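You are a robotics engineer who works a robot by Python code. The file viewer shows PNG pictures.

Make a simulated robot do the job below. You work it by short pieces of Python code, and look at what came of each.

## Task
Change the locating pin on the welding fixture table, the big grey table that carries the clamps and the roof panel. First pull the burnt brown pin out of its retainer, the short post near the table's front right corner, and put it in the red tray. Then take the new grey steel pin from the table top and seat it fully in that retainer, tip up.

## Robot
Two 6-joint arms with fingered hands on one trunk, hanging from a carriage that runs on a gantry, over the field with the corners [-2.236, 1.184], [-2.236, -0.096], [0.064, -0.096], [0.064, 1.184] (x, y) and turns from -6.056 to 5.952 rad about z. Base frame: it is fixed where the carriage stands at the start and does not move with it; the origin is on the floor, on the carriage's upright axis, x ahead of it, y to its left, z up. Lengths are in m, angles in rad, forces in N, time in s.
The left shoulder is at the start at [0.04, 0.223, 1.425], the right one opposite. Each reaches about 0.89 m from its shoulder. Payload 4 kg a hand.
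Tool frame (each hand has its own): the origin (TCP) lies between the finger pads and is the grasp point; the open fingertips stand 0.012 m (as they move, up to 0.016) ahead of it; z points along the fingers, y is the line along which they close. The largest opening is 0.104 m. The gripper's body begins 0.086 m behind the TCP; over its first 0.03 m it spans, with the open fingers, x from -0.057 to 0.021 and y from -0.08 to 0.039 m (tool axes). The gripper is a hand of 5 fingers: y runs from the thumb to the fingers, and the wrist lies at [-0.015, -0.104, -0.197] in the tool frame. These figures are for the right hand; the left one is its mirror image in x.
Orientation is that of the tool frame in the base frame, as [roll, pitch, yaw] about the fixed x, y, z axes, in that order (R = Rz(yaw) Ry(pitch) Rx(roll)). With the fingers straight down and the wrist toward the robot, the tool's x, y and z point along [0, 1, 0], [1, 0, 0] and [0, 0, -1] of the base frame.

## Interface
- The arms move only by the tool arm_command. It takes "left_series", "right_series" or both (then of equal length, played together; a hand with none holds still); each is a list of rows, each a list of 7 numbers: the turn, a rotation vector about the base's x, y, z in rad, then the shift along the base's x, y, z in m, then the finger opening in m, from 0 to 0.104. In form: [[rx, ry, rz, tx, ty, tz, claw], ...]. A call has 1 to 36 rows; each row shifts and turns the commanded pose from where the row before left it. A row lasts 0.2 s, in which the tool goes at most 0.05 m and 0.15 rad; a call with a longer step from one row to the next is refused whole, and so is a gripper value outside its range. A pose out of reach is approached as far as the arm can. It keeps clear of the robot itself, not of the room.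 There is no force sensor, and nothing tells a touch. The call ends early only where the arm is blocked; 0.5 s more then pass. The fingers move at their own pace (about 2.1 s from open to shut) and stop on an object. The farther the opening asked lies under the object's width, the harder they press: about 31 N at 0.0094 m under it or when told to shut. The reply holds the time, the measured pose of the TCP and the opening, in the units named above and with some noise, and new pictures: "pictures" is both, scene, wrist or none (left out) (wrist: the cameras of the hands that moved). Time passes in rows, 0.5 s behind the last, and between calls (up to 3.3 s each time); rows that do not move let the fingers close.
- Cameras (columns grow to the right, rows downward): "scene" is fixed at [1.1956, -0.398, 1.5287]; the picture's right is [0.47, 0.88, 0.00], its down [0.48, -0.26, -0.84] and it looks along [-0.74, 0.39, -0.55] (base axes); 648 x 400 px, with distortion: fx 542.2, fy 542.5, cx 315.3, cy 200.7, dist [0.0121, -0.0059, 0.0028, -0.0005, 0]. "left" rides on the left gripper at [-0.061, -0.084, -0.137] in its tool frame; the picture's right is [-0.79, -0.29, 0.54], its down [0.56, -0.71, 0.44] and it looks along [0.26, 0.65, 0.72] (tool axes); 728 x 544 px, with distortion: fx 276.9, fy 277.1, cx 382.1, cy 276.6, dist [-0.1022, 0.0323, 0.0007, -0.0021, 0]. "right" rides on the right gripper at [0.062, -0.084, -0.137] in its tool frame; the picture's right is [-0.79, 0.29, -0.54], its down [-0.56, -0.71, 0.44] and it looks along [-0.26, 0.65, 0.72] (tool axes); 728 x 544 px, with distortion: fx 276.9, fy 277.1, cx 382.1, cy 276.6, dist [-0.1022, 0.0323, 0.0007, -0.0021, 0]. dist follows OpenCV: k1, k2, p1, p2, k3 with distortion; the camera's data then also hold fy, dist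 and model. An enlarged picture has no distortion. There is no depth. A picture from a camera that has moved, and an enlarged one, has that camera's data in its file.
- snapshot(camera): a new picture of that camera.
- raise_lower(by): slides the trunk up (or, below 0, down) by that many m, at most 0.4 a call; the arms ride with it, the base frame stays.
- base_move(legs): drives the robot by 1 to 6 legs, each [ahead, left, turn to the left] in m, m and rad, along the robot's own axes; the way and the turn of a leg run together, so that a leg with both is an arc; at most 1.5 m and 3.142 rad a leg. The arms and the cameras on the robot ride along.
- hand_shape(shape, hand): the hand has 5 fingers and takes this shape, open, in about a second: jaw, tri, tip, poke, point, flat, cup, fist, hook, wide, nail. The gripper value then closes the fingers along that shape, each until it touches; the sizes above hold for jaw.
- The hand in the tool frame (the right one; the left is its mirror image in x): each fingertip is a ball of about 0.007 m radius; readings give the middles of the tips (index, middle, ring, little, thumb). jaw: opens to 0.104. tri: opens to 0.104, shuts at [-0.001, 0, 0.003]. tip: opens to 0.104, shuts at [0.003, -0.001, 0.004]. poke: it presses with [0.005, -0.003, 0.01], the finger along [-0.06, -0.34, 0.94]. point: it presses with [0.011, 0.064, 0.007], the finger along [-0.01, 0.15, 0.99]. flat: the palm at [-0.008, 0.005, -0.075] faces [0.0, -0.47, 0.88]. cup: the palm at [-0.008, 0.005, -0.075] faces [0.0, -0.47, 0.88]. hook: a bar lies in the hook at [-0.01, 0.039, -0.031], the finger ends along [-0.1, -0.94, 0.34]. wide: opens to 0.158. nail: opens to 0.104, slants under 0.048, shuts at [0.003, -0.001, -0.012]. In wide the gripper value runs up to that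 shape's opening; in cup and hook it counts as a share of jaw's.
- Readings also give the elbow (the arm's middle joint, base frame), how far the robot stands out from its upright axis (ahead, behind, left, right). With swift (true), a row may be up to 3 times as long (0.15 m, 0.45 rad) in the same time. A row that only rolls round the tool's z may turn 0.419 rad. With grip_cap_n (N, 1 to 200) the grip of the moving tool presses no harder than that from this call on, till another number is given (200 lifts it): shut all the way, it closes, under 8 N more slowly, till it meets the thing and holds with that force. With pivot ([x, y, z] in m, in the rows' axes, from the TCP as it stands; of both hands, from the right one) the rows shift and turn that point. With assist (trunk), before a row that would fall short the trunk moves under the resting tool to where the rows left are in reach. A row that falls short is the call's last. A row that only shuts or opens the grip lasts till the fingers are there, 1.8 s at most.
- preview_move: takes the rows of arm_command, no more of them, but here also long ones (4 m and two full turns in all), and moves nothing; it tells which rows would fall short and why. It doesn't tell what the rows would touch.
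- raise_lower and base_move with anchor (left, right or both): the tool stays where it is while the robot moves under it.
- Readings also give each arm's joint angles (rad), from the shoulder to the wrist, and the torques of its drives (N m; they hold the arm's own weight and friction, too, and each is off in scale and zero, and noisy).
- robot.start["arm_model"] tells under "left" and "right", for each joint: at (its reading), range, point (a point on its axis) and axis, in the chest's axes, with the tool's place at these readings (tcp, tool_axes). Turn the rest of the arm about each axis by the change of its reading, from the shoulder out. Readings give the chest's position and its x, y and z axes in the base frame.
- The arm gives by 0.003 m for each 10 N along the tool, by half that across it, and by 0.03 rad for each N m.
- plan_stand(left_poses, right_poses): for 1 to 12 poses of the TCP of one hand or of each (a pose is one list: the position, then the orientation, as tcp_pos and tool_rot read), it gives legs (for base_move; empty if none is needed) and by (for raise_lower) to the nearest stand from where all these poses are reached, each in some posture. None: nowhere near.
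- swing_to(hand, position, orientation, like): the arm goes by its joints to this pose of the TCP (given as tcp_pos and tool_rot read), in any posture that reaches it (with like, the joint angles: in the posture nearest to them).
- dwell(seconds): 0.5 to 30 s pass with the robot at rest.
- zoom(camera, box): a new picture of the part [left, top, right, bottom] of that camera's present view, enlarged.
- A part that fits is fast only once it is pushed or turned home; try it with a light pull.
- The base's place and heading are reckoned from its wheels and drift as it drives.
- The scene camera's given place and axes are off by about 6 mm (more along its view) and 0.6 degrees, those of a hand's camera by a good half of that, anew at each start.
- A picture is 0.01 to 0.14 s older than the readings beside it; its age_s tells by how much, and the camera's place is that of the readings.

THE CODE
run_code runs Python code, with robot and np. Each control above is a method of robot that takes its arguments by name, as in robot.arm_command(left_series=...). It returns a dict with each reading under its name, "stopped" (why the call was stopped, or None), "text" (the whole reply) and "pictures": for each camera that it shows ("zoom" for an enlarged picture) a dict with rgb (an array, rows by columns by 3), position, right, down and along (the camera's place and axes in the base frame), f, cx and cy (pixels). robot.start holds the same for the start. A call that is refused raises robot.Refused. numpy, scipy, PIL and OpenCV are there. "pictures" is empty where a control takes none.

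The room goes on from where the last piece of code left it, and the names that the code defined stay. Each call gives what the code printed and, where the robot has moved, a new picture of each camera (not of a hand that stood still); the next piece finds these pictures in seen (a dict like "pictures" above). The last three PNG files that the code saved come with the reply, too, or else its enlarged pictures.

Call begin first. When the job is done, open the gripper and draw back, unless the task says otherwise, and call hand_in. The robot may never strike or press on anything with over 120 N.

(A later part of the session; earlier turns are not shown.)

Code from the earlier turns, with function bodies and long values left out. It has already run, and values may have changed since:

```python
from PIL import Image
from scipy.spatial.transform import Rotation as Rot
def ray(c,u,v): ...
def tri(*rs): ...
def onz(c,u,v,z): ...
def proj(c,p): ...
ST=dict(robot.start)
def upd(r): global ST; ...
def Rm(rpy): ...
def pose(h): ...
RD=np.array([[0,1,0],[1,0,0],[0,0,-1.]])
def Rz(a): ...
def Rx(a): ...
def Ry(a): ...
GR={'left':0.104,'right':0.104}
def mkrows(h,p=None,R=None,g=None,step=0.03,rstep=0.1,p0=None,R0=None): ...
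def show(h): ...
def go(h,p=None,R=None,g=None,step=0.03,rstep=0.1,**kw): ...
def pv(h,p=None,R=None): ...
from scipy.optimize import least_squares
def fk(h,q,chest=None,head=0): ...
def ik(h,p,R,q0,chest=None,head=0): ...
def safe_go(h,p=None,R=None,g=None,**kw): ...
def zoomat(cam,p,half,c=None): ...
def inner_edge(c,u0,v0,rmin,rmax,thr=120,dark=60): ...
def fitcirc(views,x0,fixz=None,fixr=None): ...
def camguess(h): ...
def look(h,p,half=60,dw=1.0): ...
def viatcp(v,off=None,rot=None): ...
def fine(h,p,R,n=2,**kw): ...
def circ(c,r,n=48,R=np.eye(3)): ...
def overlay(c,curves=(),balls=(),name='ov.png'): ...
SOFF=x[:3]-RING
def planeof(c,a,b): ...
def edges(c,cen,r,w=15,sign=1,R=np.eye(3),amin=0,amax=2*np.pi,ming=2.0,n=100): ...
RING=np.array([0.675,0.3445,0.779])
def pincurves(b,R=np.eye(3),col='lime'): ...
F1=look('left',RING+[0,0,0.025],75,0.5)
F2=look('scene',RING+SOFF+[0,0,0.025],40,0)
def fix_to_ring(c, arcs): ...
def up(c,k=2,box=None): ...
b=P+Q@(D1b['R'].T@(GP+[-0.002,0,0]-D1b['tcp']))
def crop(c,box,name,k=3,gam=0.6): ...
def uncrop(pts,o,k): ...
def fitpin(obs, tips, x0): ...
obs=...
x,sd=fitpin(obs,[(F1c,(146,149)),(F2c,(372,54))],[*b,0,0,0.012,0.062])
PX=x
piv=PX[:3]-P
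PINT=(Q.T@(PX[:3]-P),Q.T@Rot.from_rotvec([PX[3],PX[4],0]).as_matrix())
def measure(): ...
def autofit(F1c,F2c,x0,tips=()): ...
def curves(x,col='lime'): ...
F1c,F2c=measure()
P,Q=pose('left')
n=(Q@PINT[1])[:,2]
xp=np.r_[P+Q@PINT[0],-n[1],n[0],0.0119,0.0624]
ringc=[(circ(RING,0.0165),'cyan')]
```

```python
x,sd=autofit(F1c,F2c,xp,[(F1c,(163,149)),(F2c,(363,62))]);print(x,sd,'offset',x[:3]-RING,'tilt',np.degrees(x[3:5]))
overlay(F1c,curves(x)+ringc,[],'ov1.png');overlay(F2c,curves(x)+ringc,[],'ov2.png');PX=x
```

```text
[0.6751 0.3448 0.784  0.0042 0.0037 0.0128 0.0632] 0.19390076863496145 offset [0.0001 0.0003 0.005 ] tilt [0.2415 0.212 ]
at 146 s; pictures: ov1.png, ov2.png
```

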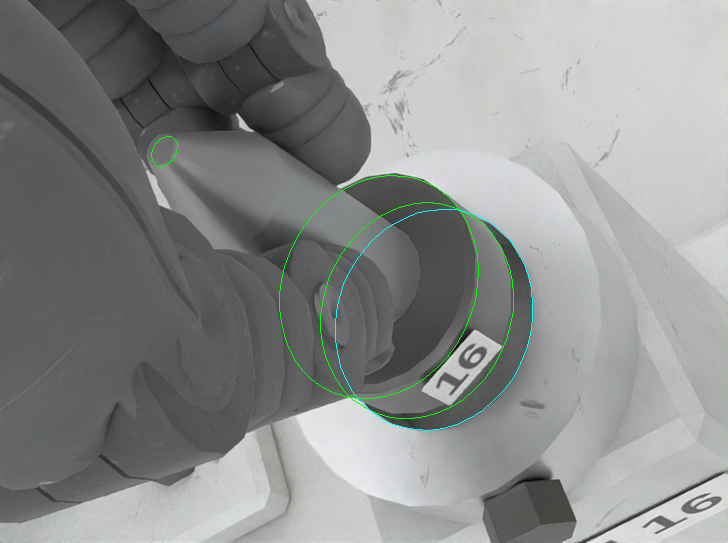

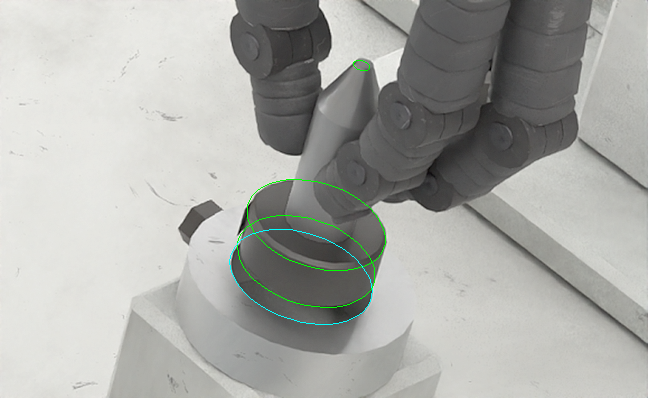

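```python
for i in range(3):
    r=upd(robot.arm_command(left_series=[[0,0,0,0,-0.0001 if i==0 else 0,-0.001,0.0]]*3));show('left')
F1c,F2c=measure();show('left');print(ST['left_fingertips'])
xp=PX+[0,0,-0.009,0,0,0,0]
overlay(F1c,curves(xp)+ringc,[],'ov1.png');overlay(F2c,curves(xp)+ringc,[],'ov2.png')
```

```text
left pos [0.6752, 0.3406, 0.8157] rot [3.11, 0.038, 1.573] w 0.008 elbow [0.269, 0.2835, 0.9291] 
  q [0.48, 0.307, 0.0, 1.454, 0.342, -1.262, -0.016] tau [16.12, 5.92, -0.29, 8.19, -0.86, 0.99, 0.04] chest [0.0467, -0.0431, 1.2052]
left pos [0.6759, 0.3431, 0.8154] rot [3.109, 0.038, 1.573] w 0.008 elbow [0.2681, 0.2814, 0.9297] 
  q [0.478, 0.307, 0.0, 1.449, 0.344, -1.255, -0.017] tau [14.95, 6.26, -0.25, 6.98, -0.63, 0.84, -0.02] chest [0.0467, -0.043, 1.2052]
left pos [0.6757, 0.3435, 0.8135] rot [3.109, 0.038, 1.573] w 0.008 elbow [0.2676, 0.2839, 0.9281] 
  q [0.478, 0.309, 0.0, 1.447, 0.346, -1.253, -0.019] tau [13.86, 5.57, -0.42, 6.18, -0.47, 0.87, -0.03] chest [0.0466, -0.0428, 1.2052]
cam in tool [-0.0612 -0.0835 -0.1371] [-0.6139 -0.8276 -2.4576]
ring shift [ 0.001  -0.0003] 9.722735258489712e-05 101
ring shift [-0. -0.] 6.940249698559123e-05 91
left pos [0.6757, 0.343, 0.8133] rot [3.109, 0.039, 1.573] w 0.0084 elbow [0.2674, 0.2808, 0.9302] 
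  q [0.478, 0.307, 0.0, 1.447, 0.344, -1.253, -0.019] tau [14.32, 4.75, -0.12, 6.04, -0.42, 0.8, 0.01] chest [0.0467, -0.0428, 1.2052]
[[-0.0059, 0.0076, 0.0037], [0.0098, 0.008, 0.0034], [0.0266, -0.0044, -0.0669], [0.0432, -0.0067, -0.0699], [0.0, -0.0151, 0.0034]]
at 149 s; pictures: scene, left, ov1.png, ov2.png
```

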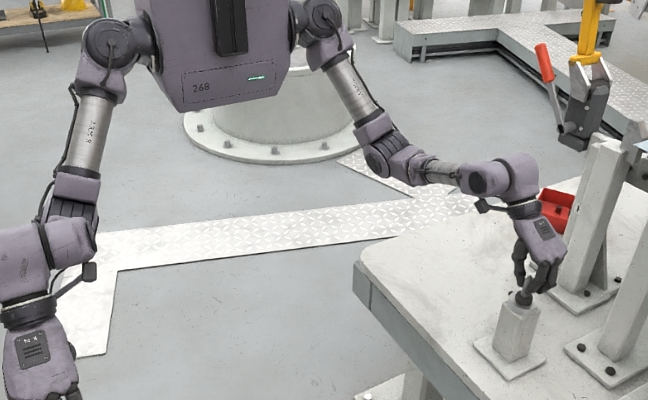

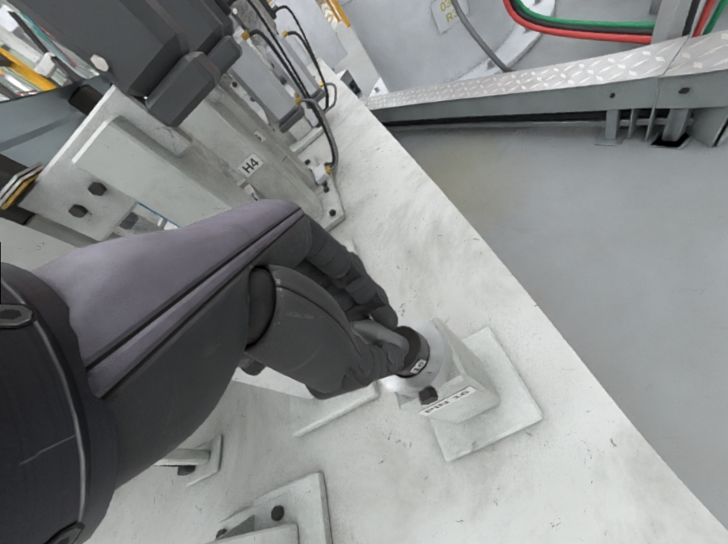

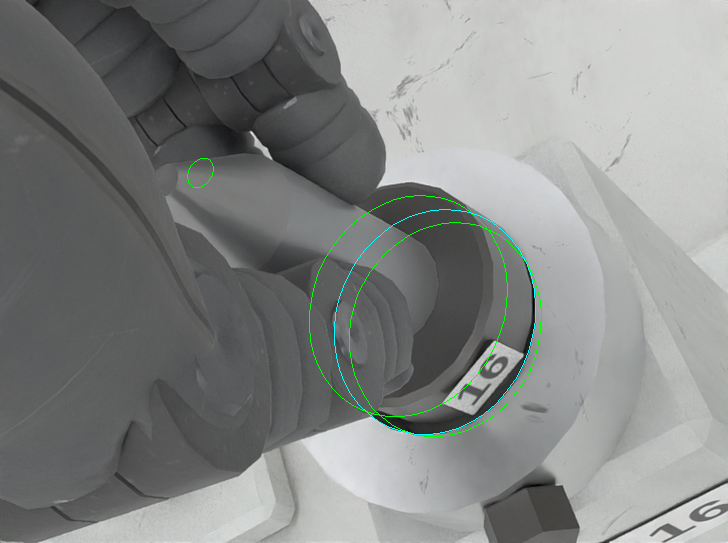

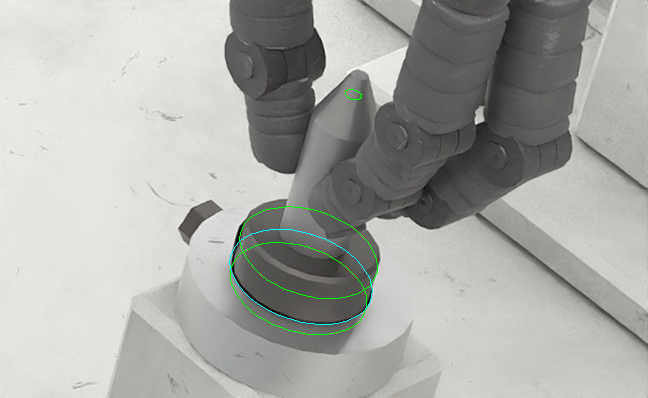

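```python
tp,e=tri(ray(F1c,166,180),ray(F2c,358,74));print('tip',tp,e)
x0=np.array([0.676,0.345,0.7795,0.0,-0.05,0.0125,0.063])
x,sd=autofit(F1c,F2c,x0,[(F1c,(166,180)),(F2c,(358,74))]);print(x,sd,'offset',x[:3]-RING,'tilt',np.degrees(x[3:5]))
overlay(F1c,curves(x)+ringc,[],'ov1.png');overlay(F2c,curves(x)+ringc,[],'ov2.png')
crop(F2c,(220,170,420,340),'c2.png',4)
```

```text
tip [0.6736 0.3466 0.8417] [0.0001, 0.0001]
[ 0.6756  0.3441  0.7783 -0.0383 -0.0311  0.013   0.0635] 0.12107221448827231 offset [ 0.0006 -0.0004 -0.0007] tilt [-2.1969 -1.7813]
at 149 s; pictures: ov1.png, ov2.png, c2.png
```

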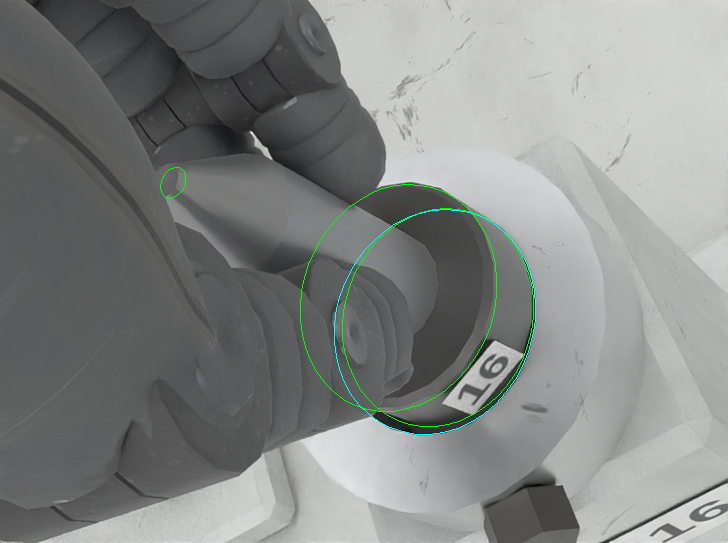

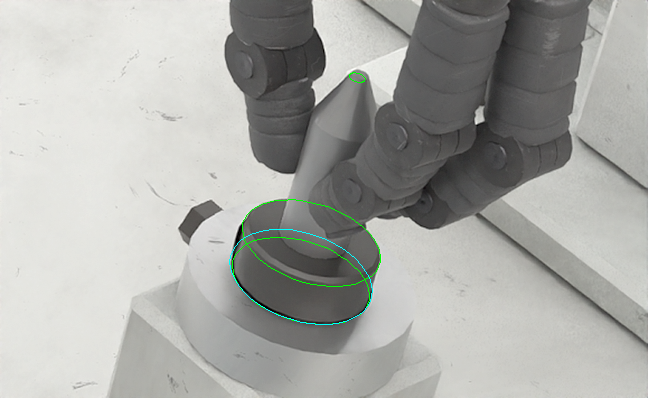

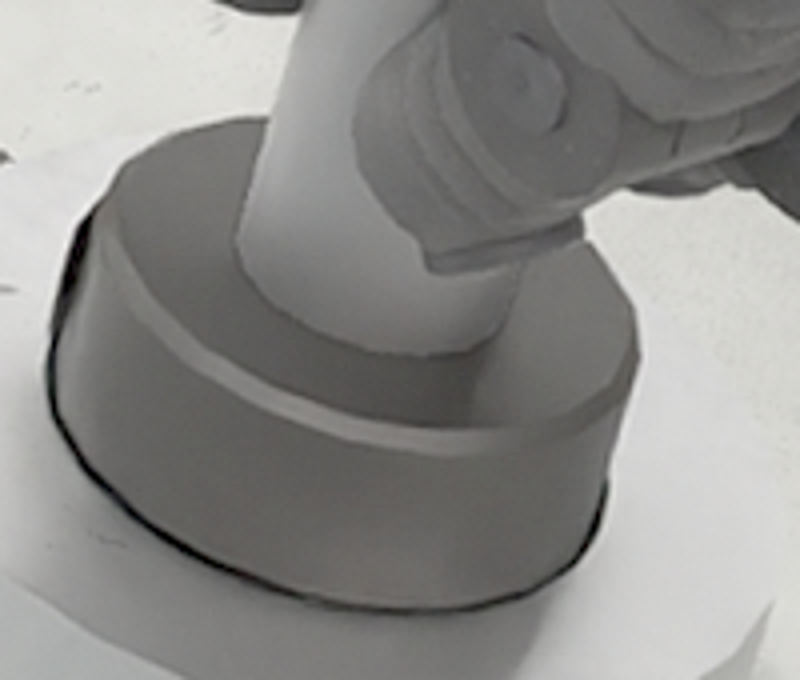

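```python
r=upd(robot.arm_command(left_series=[[0,0,0,0,0,0.001,0.0]]*2+[[0,0,0,-0.0004,0.0003,0.0002,0.0]]*3));show('left')
r=upd(robot.arm_command(left_series=[[0,0,0,0,0,-0.001,0.0]]*3));show('left')
F1c,F2c=measure();show('left');print(ST['left_fingertips'])
overlay(F1c,curves(x)+ringc,[],'ov1.png');overlay(F2c,curves(x)+ringc,[],'ov2.png')
```

```text
left pos [0.6753, 0.3431, 0.8136] rot [3.111, 0.037, 1.573] w 0.0084 elbow [0.2671, 0.2823, 0.9291] 
  q [0.476, 0.309, 0.0, 1.449, 0.347, -1.255, -0.017] tau [15.09, 6.38, -0.21, 7.16, -0.65, 0.84, -0.01] chest [0.0468, -0.0431, 1.2051]
left pos [0.6748, 0.343, 0.8134] rot [3.106, 0.038, 1.574] w 0.0084 elbow [0.2634, 0.2846, 0.9286] 
  q [0.471, 0.311, 0.0, 1.452, 0.347, -1.251, -0.017] tau [13.56, 4.67, -0.26, 5.99, -0.55, 0.54, -0.05] chest [0.0471, -0.0428, 1.2052]
cam in tool [-0.0613 -0.0838 -0.1372] [-0.6104 -0.8273 -2.4557]
ring shift [0.0006 0.0005] 0.00011002676824362935 100
ring shift [ 0. -0.] 8.484487647415426e-05 90
left pos [0.6747, 0.3432, 0.8133] rot [3.106, 0.038, 1.574] w 0.0084 elbow [0.2634, 0.2846, 0.9286] 
  q [0.471, 0.311, 0.0, 1.452, 0.347, -1.251, -0.017] tau [13.69, 4.92, -0.27, 6.15, -0.38, 0.41, 0.0] chest [0.047, -0.0428, 1.2052]
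[[-0.0059, 0.0076, 0.0037], [0.0098, 0.008, 0.0034], [0.0266, -0.0044, -0.0669], [0.0432, -0.0067, -0.0699], [0.0, -0.0151, 0.0034]]
at 152 s; pictures: scene, ov1.png, ov2.png
```

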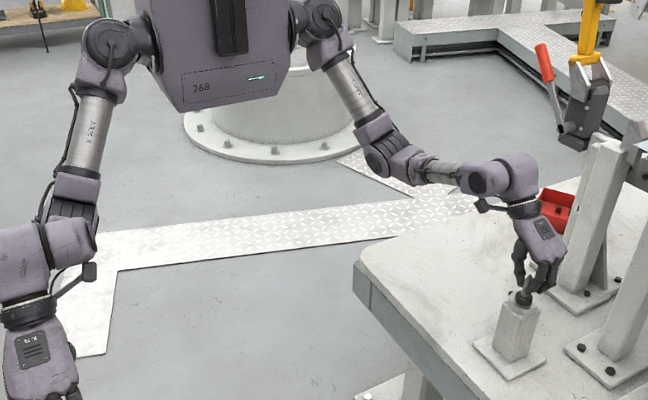

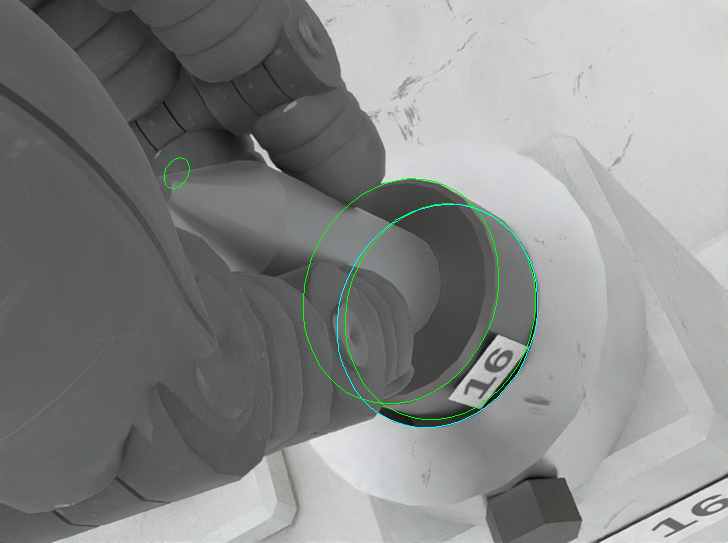

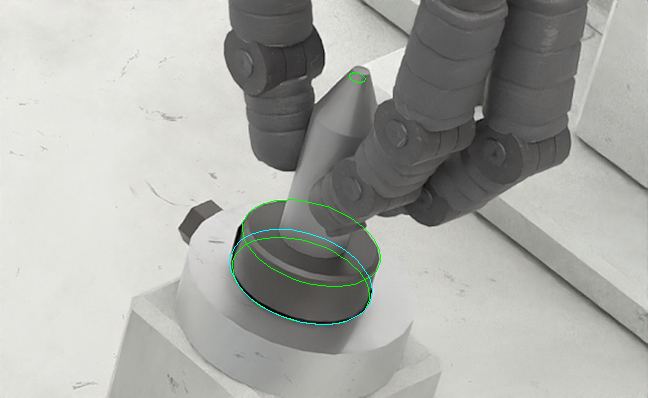

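```python
r=upd(robot.arm_command(left_series=[[0,0,0,0,0,0.0011,0.0]]*5));show('left')
F1c,F2c=measure();show('left');print(ST['left_fingertips'])
overlay(F1c,curves(x)+ringc,[],'ov1.png');overlay(F2c,curves(x)+ringc,[],'ov2.png')
```

```text
left pos [0.6737, 0.3426, 0.8152] rot [3.109, 0.039, 1.574] w 0.0084 elbow [0.2631, 0.281, 0.9287] 
  q [0.475, 0.309, 0.0, 1.459, 0.346, -1.262, -0.014] tau [16.56, 6.78, -0.17, 7.91, -0.8, 0.84, 0.05] chest [0.0467, -0.0432, 1.2051]
cam in tool [-0.0629 -0.0833 -0.1376] [-0.6135 -0.8275 -2.4557]
ring shift [ 0.0015 -0.0009] 7.251814839806005e-05 104
ring shift [-0. -0.] 6.21056795806086e-05 98
left pos [0.6739, 0.343, 0.8156] rot [3.109, 0.039, 1.574] w 0.008 elbow [0.2631, 0.281, 0.9287] 
  q [0.475, 0.311, 0.0, 1.457, 0.346, -1.262, -0.014] tau [16.17, 6.46, -0.25, 7.82, -0.82, 0.95, 0.03] chest [0.0467, -0.0432, 1.2052]
[[-0.0059, 0.0076, 0.0037], [0.0099, 0.0089, 0.0037], [0.0266, -0.0044, -0.0669], [0.0432, -0.0067, -0.0699], [-0.0001, -0.0138, 0.0025]]
at 155 s; pictures: scene, ov1.png, ov2.png
```

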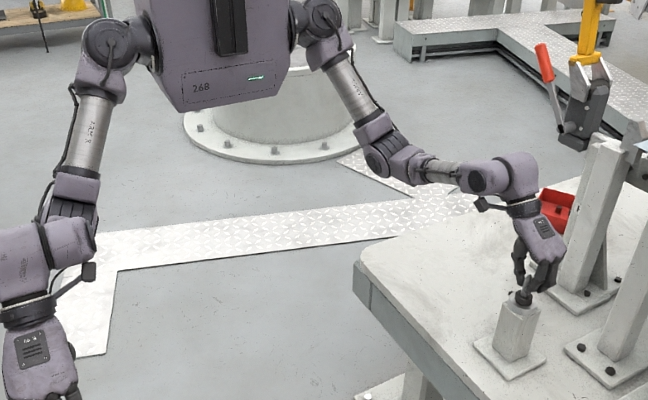

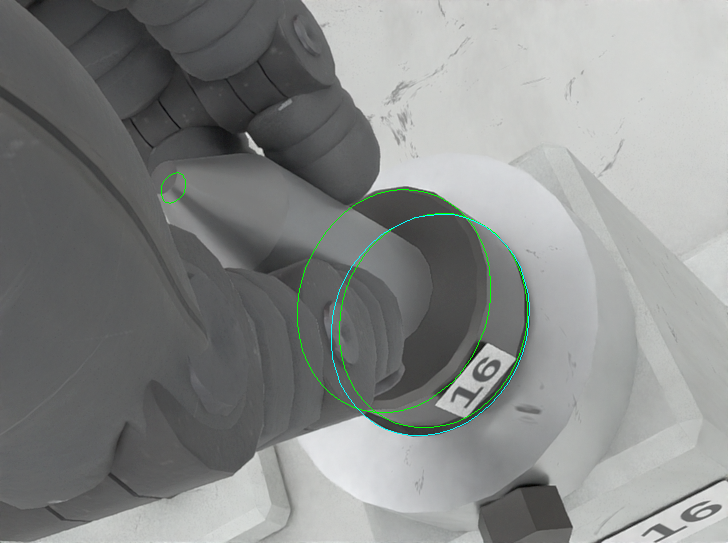

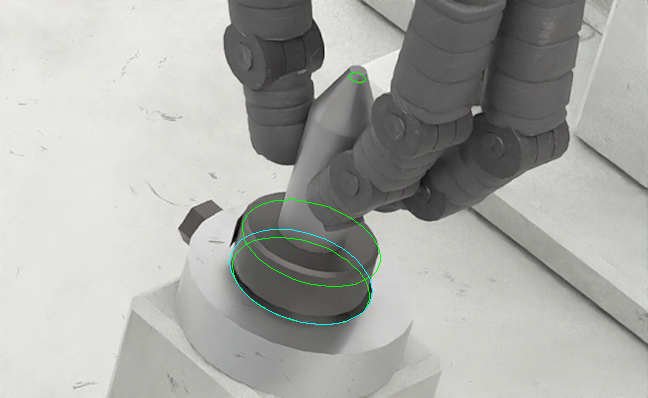

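```python
tps=[(F1c,(168,181)),(F2c,(358,69))]
print(tri(*[ray(c,*p) for c,p in tps]))
x,sd=autofit(F1c,F2c,x+[-0.0005,0,0.0015,0,0,0,0],tps);print(x,sd,'offset',x[:3]-RING,'tilt',np.degrees(x[3:5]))
overlay(F1c,curves(x)+ringc,[],'ov1.png');overlay(F2c,curves(x)+ringc,[],'ov2.png')
crop(F2c,(220,170,420,340),'c2.png',4)
```

```text
(array([0.6733, 0.346 , 0.8429]), [0.0003, 0.0003])
[ 0.6755  0.3443  0.7783 -0.0237 -0.0357  0.0144  0.0647] 0.22405737255350422 offset [ 0.0005 -0.0002 -0.0007] tilt [-1.3553 -2.0435]
at 155 s; pictures: ov1.png, ov2.png, c2.png
```

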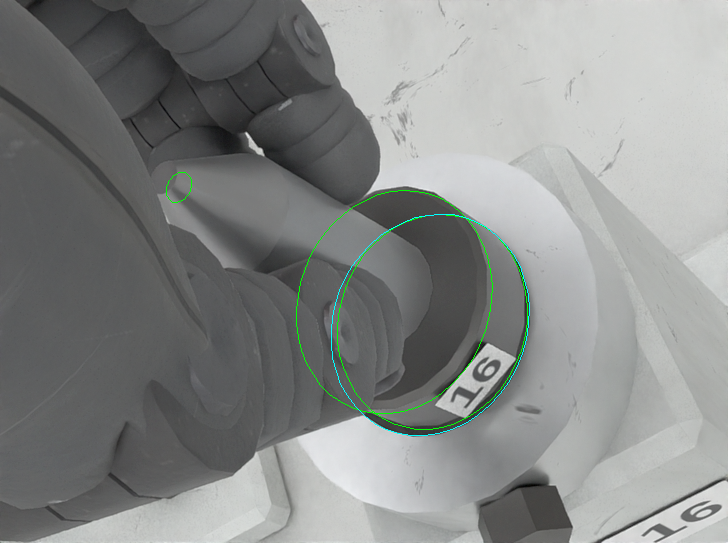

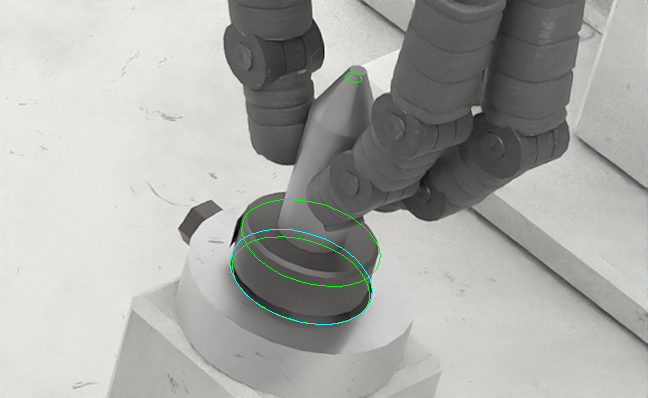

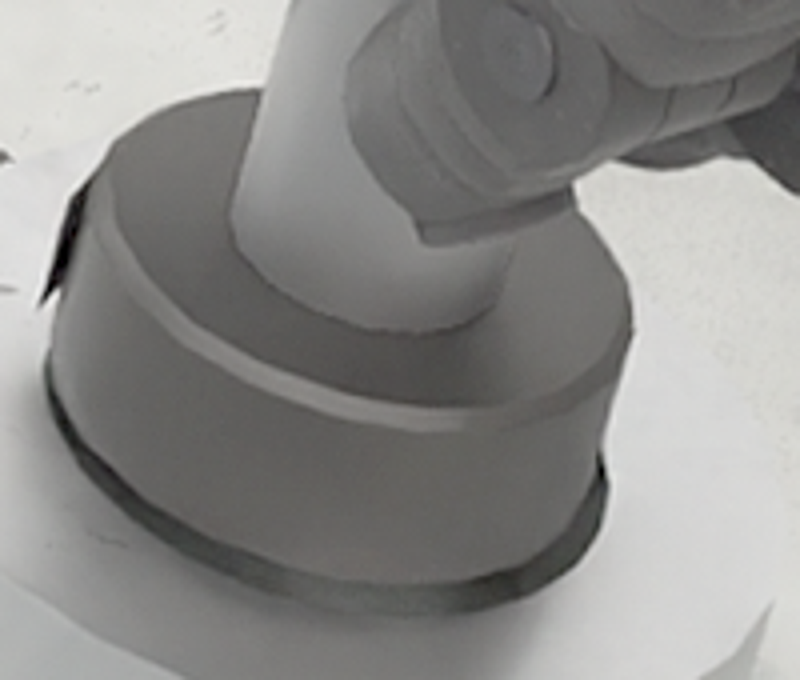

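```python
crop(F1c,(330,170,560,450),'c1.png',3);crop(F1c,(130,140,230,230),'c3.png',5);crop(F2c,(320,50,400,110),'c4.png',6)
```

```text
at 155 s; pictures: c1.png, c3.png, c4.png
```

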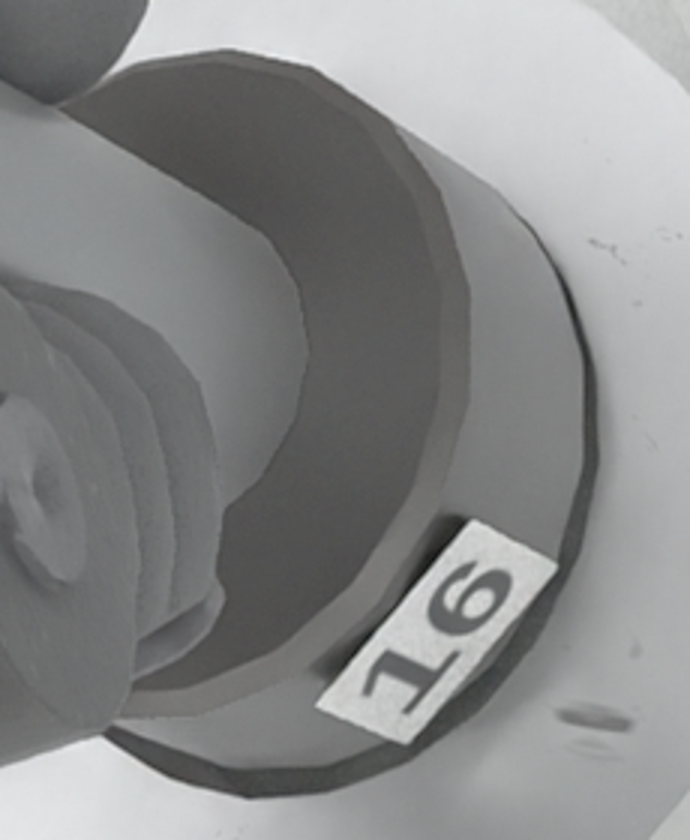

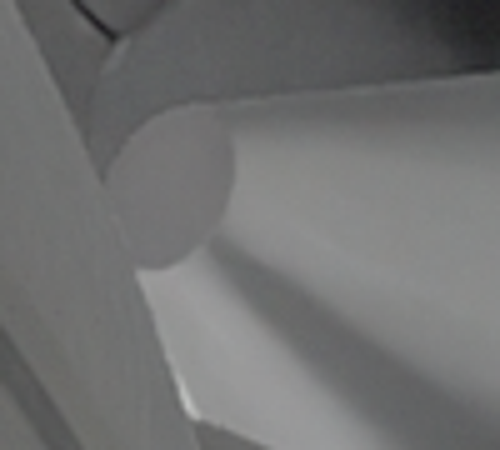

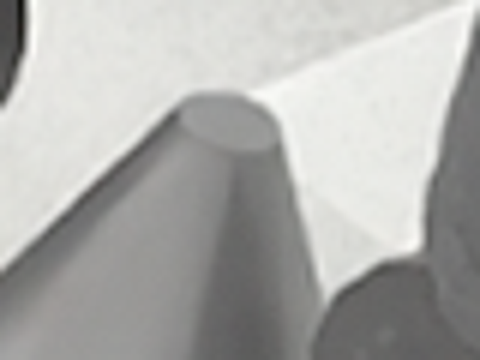

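```python
obs=[(F1c,uncrop([(505,200),(555,272),(582,360),(582,460),(563,535),(380,750),(310,766),(230,768),(165,750)],(330,170),3),'bot'),
(F1c,uncrop([(140,65),(228,49),(312,66),(390,117),(440,195),(469,290),(468,395),(443,490),(205,714),(290,677)],(330,170),3),'top'),
(F2c,uncrop([(55,385),(100,455),(160,505),(250,555),(330,580),(400,585),(490,581),(550,560),(585,515)],(220,170),4),'bot'),
(F2c,uncrop([(92,220),(125,285),(200,358),(300,405),(400,430),(490,428),(570,405),(630,345)],(220,170),4),'top')]
tps=[(F1c,uncrop([(170,186)],(130,140),5)[0]),(F2c,uncrop([(229,122)],(320,50),6)[0])]
x,sd=fitpin(obs,tps,x);print(x,sd,'offset',x[:3]-RING,'tilt',np.degrees(x[3:5]))
```

```text
[ 0.6749  0.3437  0.7808 -0.0339 -0.02    0.012   0.0625] 0.1788072293020668 offset [-0.0001 -0.0008  0.0018] tilt [-1.9416 -1.1465]
at 155 s; pictures: none, as the robot has not moved
```

```python
r=upd(robot.arm_command(left_series=[[0,0,0,-0.00005,0.0004,-0.0003,0.0]]*2+[[0,0,0,0,0,0,0.0]]*2+[[0,0,0,0,0.00005,-0.0006,0.0]]*7));show('left')
F1c,F2c=measure();show('left');print(ST['left_fingertips'])
overlay(F1c,ringc,[],'ov1.png');overlay(F2c,ringc,[],'ov2.png')
```

```text
left pos [0.6744, 0.3439, 0.8118] rot [3.109, 0.039, 1.574] w 0.0081 elbow [0.2617, 0.2837, 0.9292] 
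  q [0.471, 0.312, 0.0, 1.449, 0.351, -1.25, -0.017] tau [15.96, 6.91, -0.23, 8.04, -0.85, 0.85, 0.0] chest [0.0468, -0.0431, 1.2051]
cam in tool [-0.0632 -0.0845 -0.1366] [-0.6105 -0.8259 -2.4572]
ring shift [ 0.0001 -0.0003] 7.567805714264048e-05 102
ring shift [-0. -0.] 7.353960414780564e-05 87
left pos [0.6744, 0.3439, 0.8121] rot [3.108, 0.039, 1.574] w 0.0081 elbow [0.2617, 0.2837, 0.9292] 
  q [0.471, 0.312, 0.0, 1.45, 0.351, -1.25, -0.017] tau [16.38, 6.52, -0.29, 7.82, -0.87, 0.88, -0.01] chest [0.0467, -0.0432, 1.2052]
[[-0.0064, 0.0098, 0.0038], [0.0099, 0.0089, 0.0037], [0.0266, -0.0044, -0.0669], [0.0432, -0.0067, -0.0699], [-0.0001, -0.0138, 0.0025]]
at 158 s; pictures: scene, left, ov1.png, ov2.png
```

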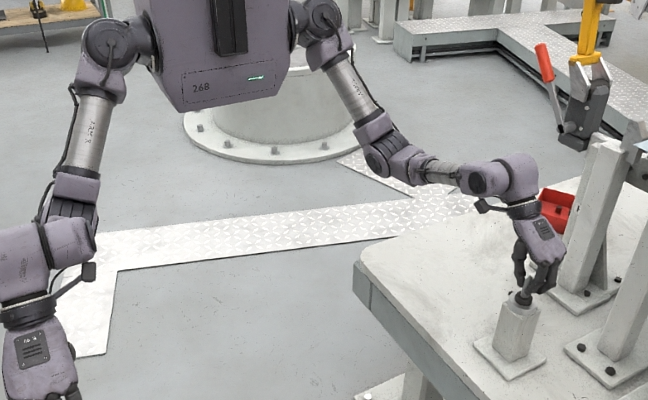

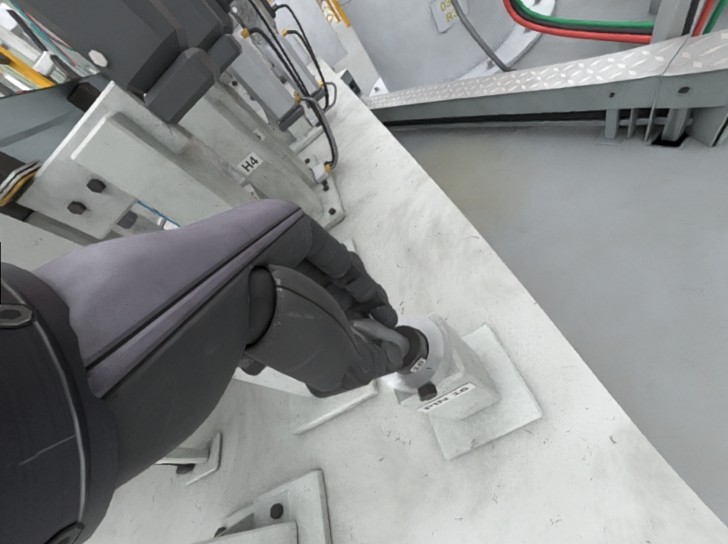

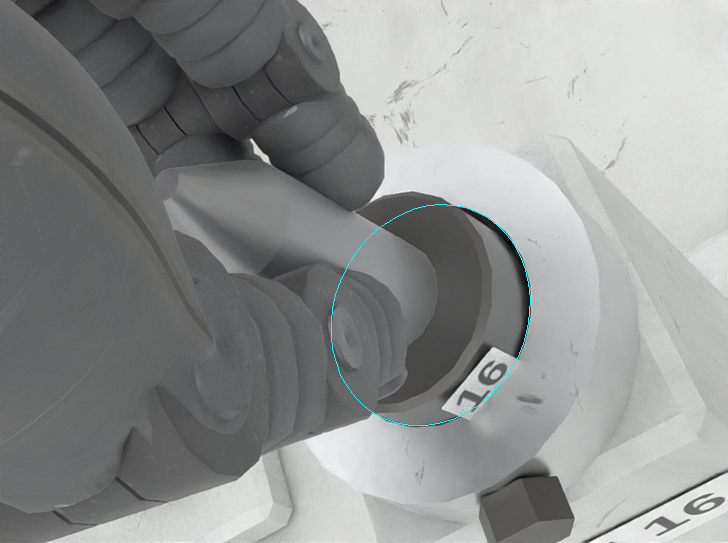

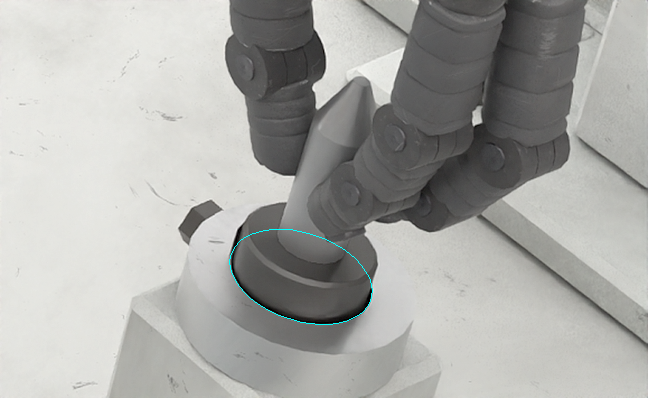

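```python
P,Q=pose('left');piv=np.array([0.675,0.3445,0.778])-P
r=upd(robot.arm_command(left_series=[[0,0,0,0,0,-0.001,0.0]]*2+[[0.028/4,0.018/4,0,0,0,-0.0005,0.0]]*4,pivot=list(map(float,piv))));show('left')
for i in range(5):
    r=upd(robot.arm_command(left_series=[[0,0,0,0,0,-0.0008,0.0]]*3));show('left')
    if ST['left_joint torques'][3]<6.3: break
F1c,F2c=measure();show('left');print(ST['left_fingertips'])
overlay(F1c,ringc,[],'ov1.png');overlay(F2c,ringc,[],'ov2.png')
```

```text
left pos [0.674, 0.3437, 0.807] rot [3.129, 0.014, 1.575] w 0.0084 elbow [0.2677, 0.2776, 0.9259] 
  q [0.482, 0.295, 0.0, 1.429, 0.312, -1.257, -0.031] tau [16.35, 6.08, -0.18, 7.52, -0.93, 0.71, -0.03] chest [0.0469, -0.0432, 1.2052]
left pos [0.6729, 0.3437, 0.8067] rot [3.129, 0.014, 1.575] w 0.0082 elbow [0.2677, 0.2776, 0.9241] 
  q [0.48, 0.293, 0.0, 1.424, 0.311, -1.251, -0.033] tau [15.66, 5.81, -0.08, 7.44, -0.96, 0.81, -0.02] chest [0.0468, -0.0432, 1.2052]
left pos [0.6738, 0.3434, 0.8017] rot [3.129, 0.014, 1.575] w 0.0082 elbow [0.2667, 0.2764, 0.9281] 
  q [0.48, 0.291, 0.0, 1.414, 0.311, -1.241, -0.037] tau [16.9, 6.74, -0.26, 7.89, -0.83, 0.91, -0.07] chest [0.0468, -0.0432, 1.2052]
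left pos [0.6744, 0.344, 0.799] rot [3.129, 0.014, 1.575] w 0.0082 elbow [0.2652, 0.2762, 0.9273] 
  q [0.476, 0.291, 0.0, 1.414, 0.312, -1.237, -0.035] tau [15.5, 6.98, -0.19, 7.94, -0.92, 0.74, -0.01] chest [0.0469, -0.0432, 1.2052]
left pos [0.6745, 0.3433, 0.7988] rot [3.129, 0.014, 1.575] w 0.0082 elbow [0.2687, 0.2762, 0.9253] 
  q [0.478, 0.29, 0.0, 1.408, 0.311, -1.234, -0.037] tau [15.45, 6.2, -0.36, 6.77, -1.1, 0.57, -0.09] chest [0.0469, -0.0433, 1.2052]
left pos [0.6752, 0.3432, 0.7976] rot [3.127, 0.014, 1.575] w 0.0084 elbow [0.268, 0.278, 0.9259] 
  q [0.476, 0.288, 0.0, 1.408, 0.307, -1.23, -0.037] tau [14.05, 5.77, -0.12, 5.48, -1.02, 0.55, -0.12] chest [0.0469, -0.0432, 1.2052]
cam in tool [-0.0624 -0.0842 -0.1377] [-0.6135 -0.8275 -2.4561]
ring shift [ 0.0011 -0.0005] 0.00013749527090781144 90
ring shift [ 0. -0.] 6.587220777973073e-05 72
left pos [0.6753, 0.3432, 0.7976] rot [3.127, 0.014, 1.575] w 0.0084 elbow [0.268, 0.278, 0.9259] 
  q [0.476, 0.288, 0.0, 1.407, 0.307, -1.23, -0.037] tau [13.67, 6.13, -0.23, 5.87, -0.92, 0.53, -0.08] chest [0.0469, -0.0432, 1.2052]
[[-0.0064, 0.0098, 0.0038], [0.0092, 0.0087, 0.0029], [0.0266, -0.0044, -0.0669], [0.0432, -0.0067, -0.0699], [0.0004, -0.0139, 0.0026]]
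at 165 s; pictures: scene, left, ov1.png, ov2.png
```

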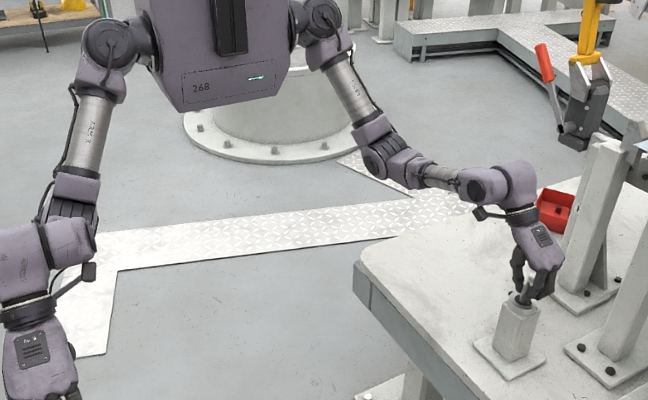

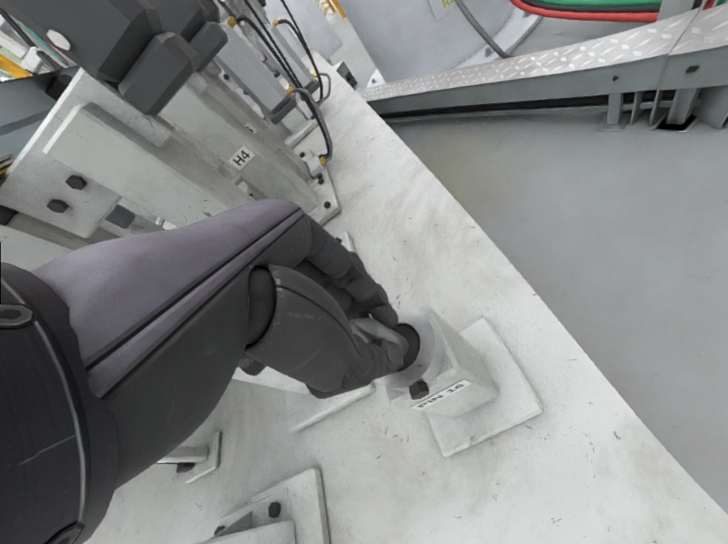

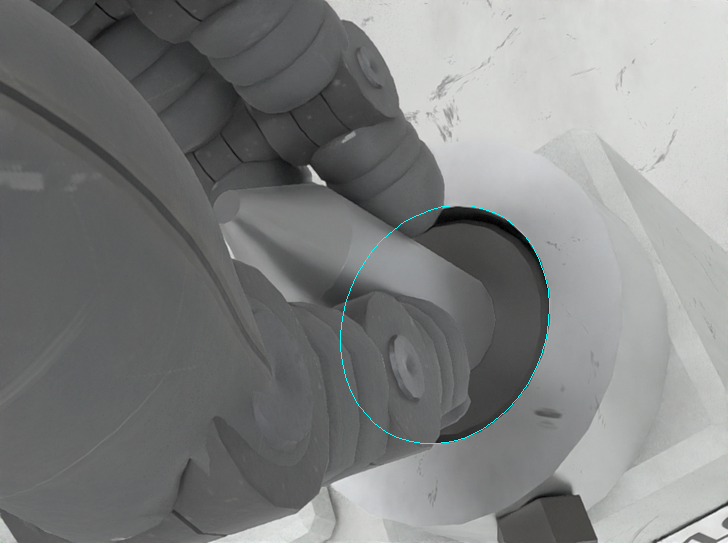

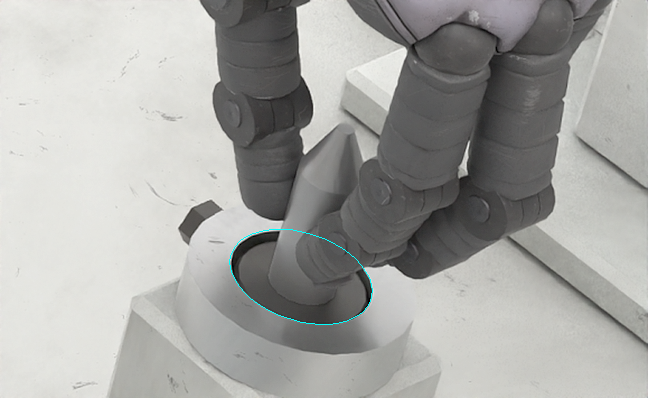

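```python
r=upd(robot.arm_command(left_series=[[0,0,0,0,0,-0.001,0.0]]*3+[[0,0,0,0,0,0,0.0]]*2));show('left')
r=upd(robot.arm_command(left_series=[[0,0,0,0,0,0.001,0.0]]*6));show('left')
r=upd(robot.arm_command(left_series=[[0,0,0,0,0,0,0.02]]*3+[[0,0,0,0,0,0,0.05]]*4));GR['left']=0.05;show('left')
r=upd(robot.arm_command(left_series=[[0,0,0,0,0,0.005,0.05]]*4+[[0,0,0,0,0,0.01,0.05]]*5));show('left')
H1=look('left',RING+[0,0,0.01],60,1.0)
SC2=robot.zoom(camera='scene',box=[490,278,560,322])['pictures']['zoom']
```

```text
left pos [0.6768, 0.342, 0.7962] rot [3.124, 0.013, 1.573] w 0.01 elbow [0.268, 0.278, 0.9259] 
  q [0.478, 0.286, 0.0, 1.4, 0.307, -1.223, -0.04] tau [11.48, 6.45, -0.23, 3.57, -0.9, 0.22, -0.18] chest [0.0471, -0.0431, 1.2052]
left pos [0.6744, 0.3423, 0.7985] rot [3.129, 0.013, 1.574] w 0.0099 elbow [0.2686, 0.2763, 0.9263] 
  q [0.476, 0.29, 0.0, 1.408, 0.309, -1.232, -0.037] tau [15.06, 7.12, -0.17, 7.41, -0.97, 0.56, -0.02] chest [0.047, -0.0432, 1.2051]
left pos [0.6744, 0.3423, 0.7986] rot [3.129, 0.013, 1.574] w 0.0489 elbow [0.269, 0.2753, 0.9261] 
  q [0.476, 0.288, 0.0, 1.408, 0.309, -1.232, -0.037] tau [15.68, 5.79, -0.21, 7.09, -0.79, 0.74, 0.01] chest [0.0468, -0.0431, 1.2052]
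left pos [0.6737, 0.3424, 0.869] rot [3.129, 0.013, 1.574] w 0.0489 elbow [0.2826, 0.2858, 0.9379] 
  q [0.539, 0.318, 0.0, 1.538, 0.325, -1.419, 0.003] tau [16.3, 5.45, -0.2, 6.67, -0.8, 0.66, -0.01] chest [0.0469, -0.0431, 1.2052]
cam in tool [-0.0636 -0.0841 -0.1381] [-0.6097 -0.8288 -2.4572]
at 174 s; pictures: scene, left, 274_zoom.png, 275_zoom.png
```

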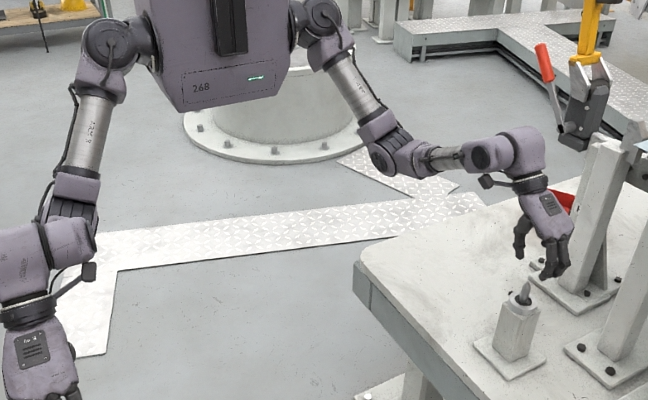

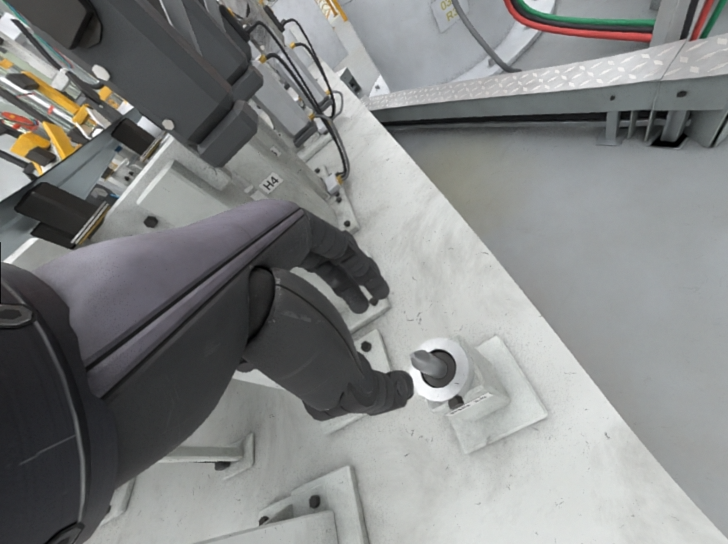

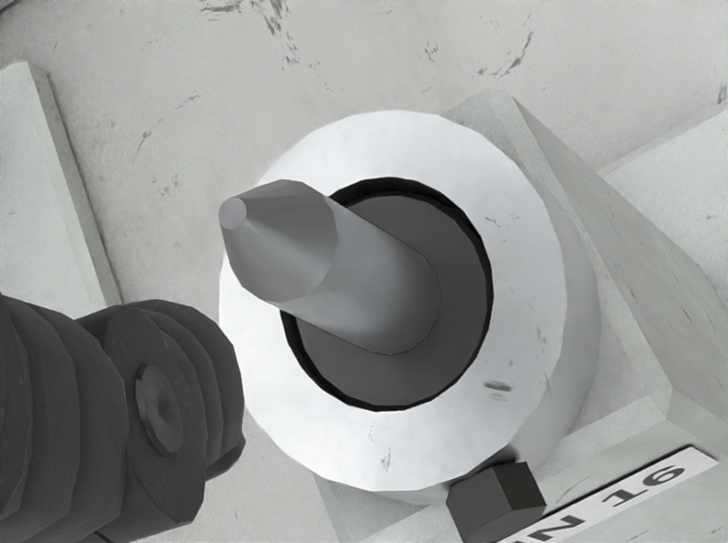

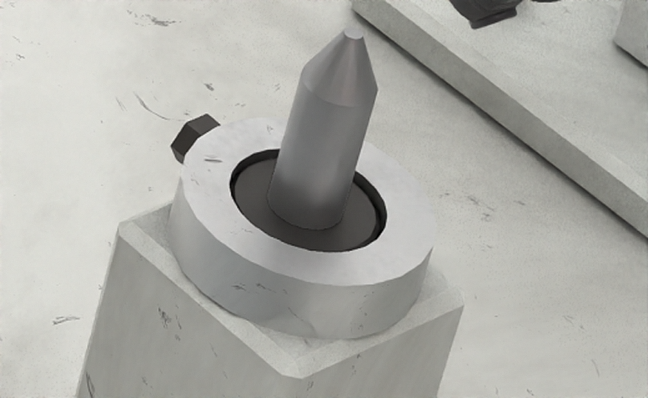

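```python
H1c=fix_to_ring(viatcp(H1),[(0.0165,1,150,360),(0.0267,-1,-40,20)])
S2=dict(SC2);S2['position']=SC2['position']-SOFF-np.array([-0.0013,-0.0001,0])
tp,e=tri(ray(H1c,233,214),ray(S2,353,34));print('tip',tp,e,'expected z if bottomed',0.779-0.016+0.0635)
r=safe_go('left',[0.66,0.34,0.90],RD,g=0.104)
r=safe_go('left',[0.50,0.32,0.89],RD)
r=upd(robot.raise_lower(by=0.15))
r=upd(robot.base_move(legs=[[-0.25,0,0]]));show('left')
K1=look('left',[0.373,0.87,0.64],70,1.0)
K2=robot.zoom(camera='scene',box=[420,170,620,390])
```

```text
ring shift [ 0.0008 -0.0012] 4.94171876126992e-05 80
ring shift [0. 0.] 6.904032497338265e-05 80
tip [0.6745 0.3447 0.8262] [0.0001, 0.0001] expected z if bottomed 0.8265
left pos [0.6603, 0.3405, 0.9004] rot [3.136, -0.002, 1.575] w 0.0863 elbow [0.2809, 0.2897, 0.9454] 
  q [0.543, 0.332, 0.0, 1.641, 0.325, -1.529, 0.028] tau [16.2, 6.33, -0.27, 6.51, -0.64, 0.63, -0.02] chest [0.0467, -0.043, 1.2051]
left pos [0.5001, 0.3218, 0.8888] rot [-3.137, -0.001, 1.564] w 0.0976 elbow [0.1218, 0.3838, 0.9288] 
  q [0.007, 0.641, 0.0, 2.269, 0.501, -1.531, 0.393] tau [7.57, 9.56, -0.29, 5.65, -0.89, 0.74, 0.02] chest [0.0467, -0.0428, 1.2052]
left pos [0.2519, 0.3216, 1.038] rot [-3.139, -0.002, 1.566] w 0.0976 elbow [-0.1253, 0.3848, 1.079] 
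  q [0.012, 0.642, 0.0, 2.272, 0.504, -1.539, 0.396] tau [8.33, 8.56, -0.13, 5.31, -0.97, 0.58, -0.04] chest [-0.2001, -0.044, 1.3534]
cam in tool [-0.0625 -0.0832 -0.1386] [-0.6091 -0.8269 -2.4565]
at 183 s; pictures: scene, right, left, 284_zoom.png, 285_zoom.png
```

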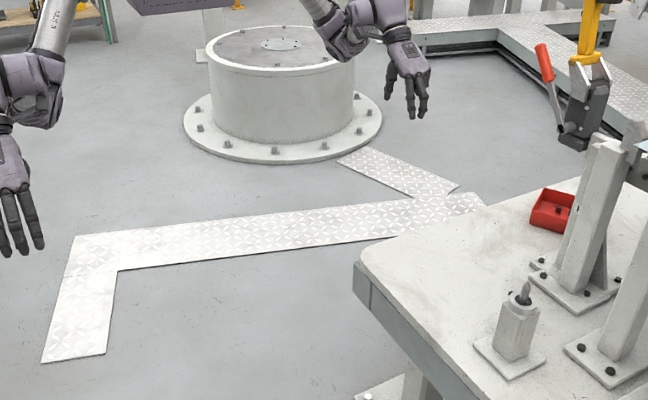

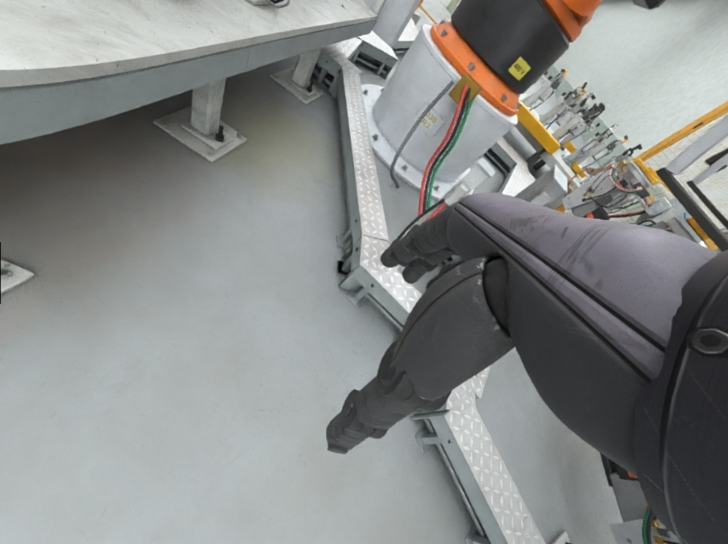

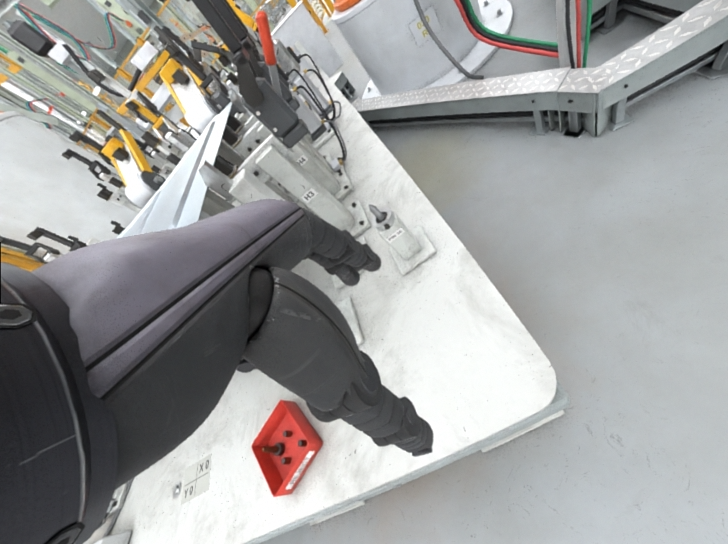

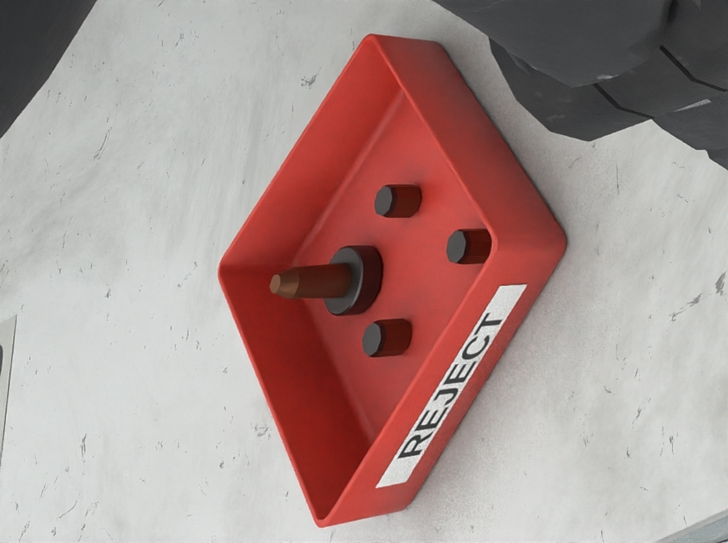

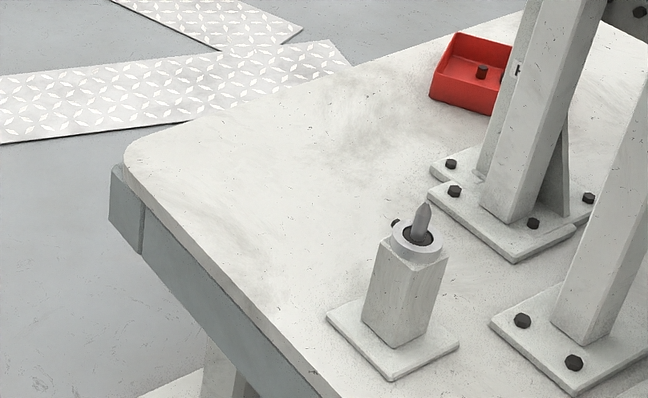

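Request:
hand_in()

```text
Handed in.
```

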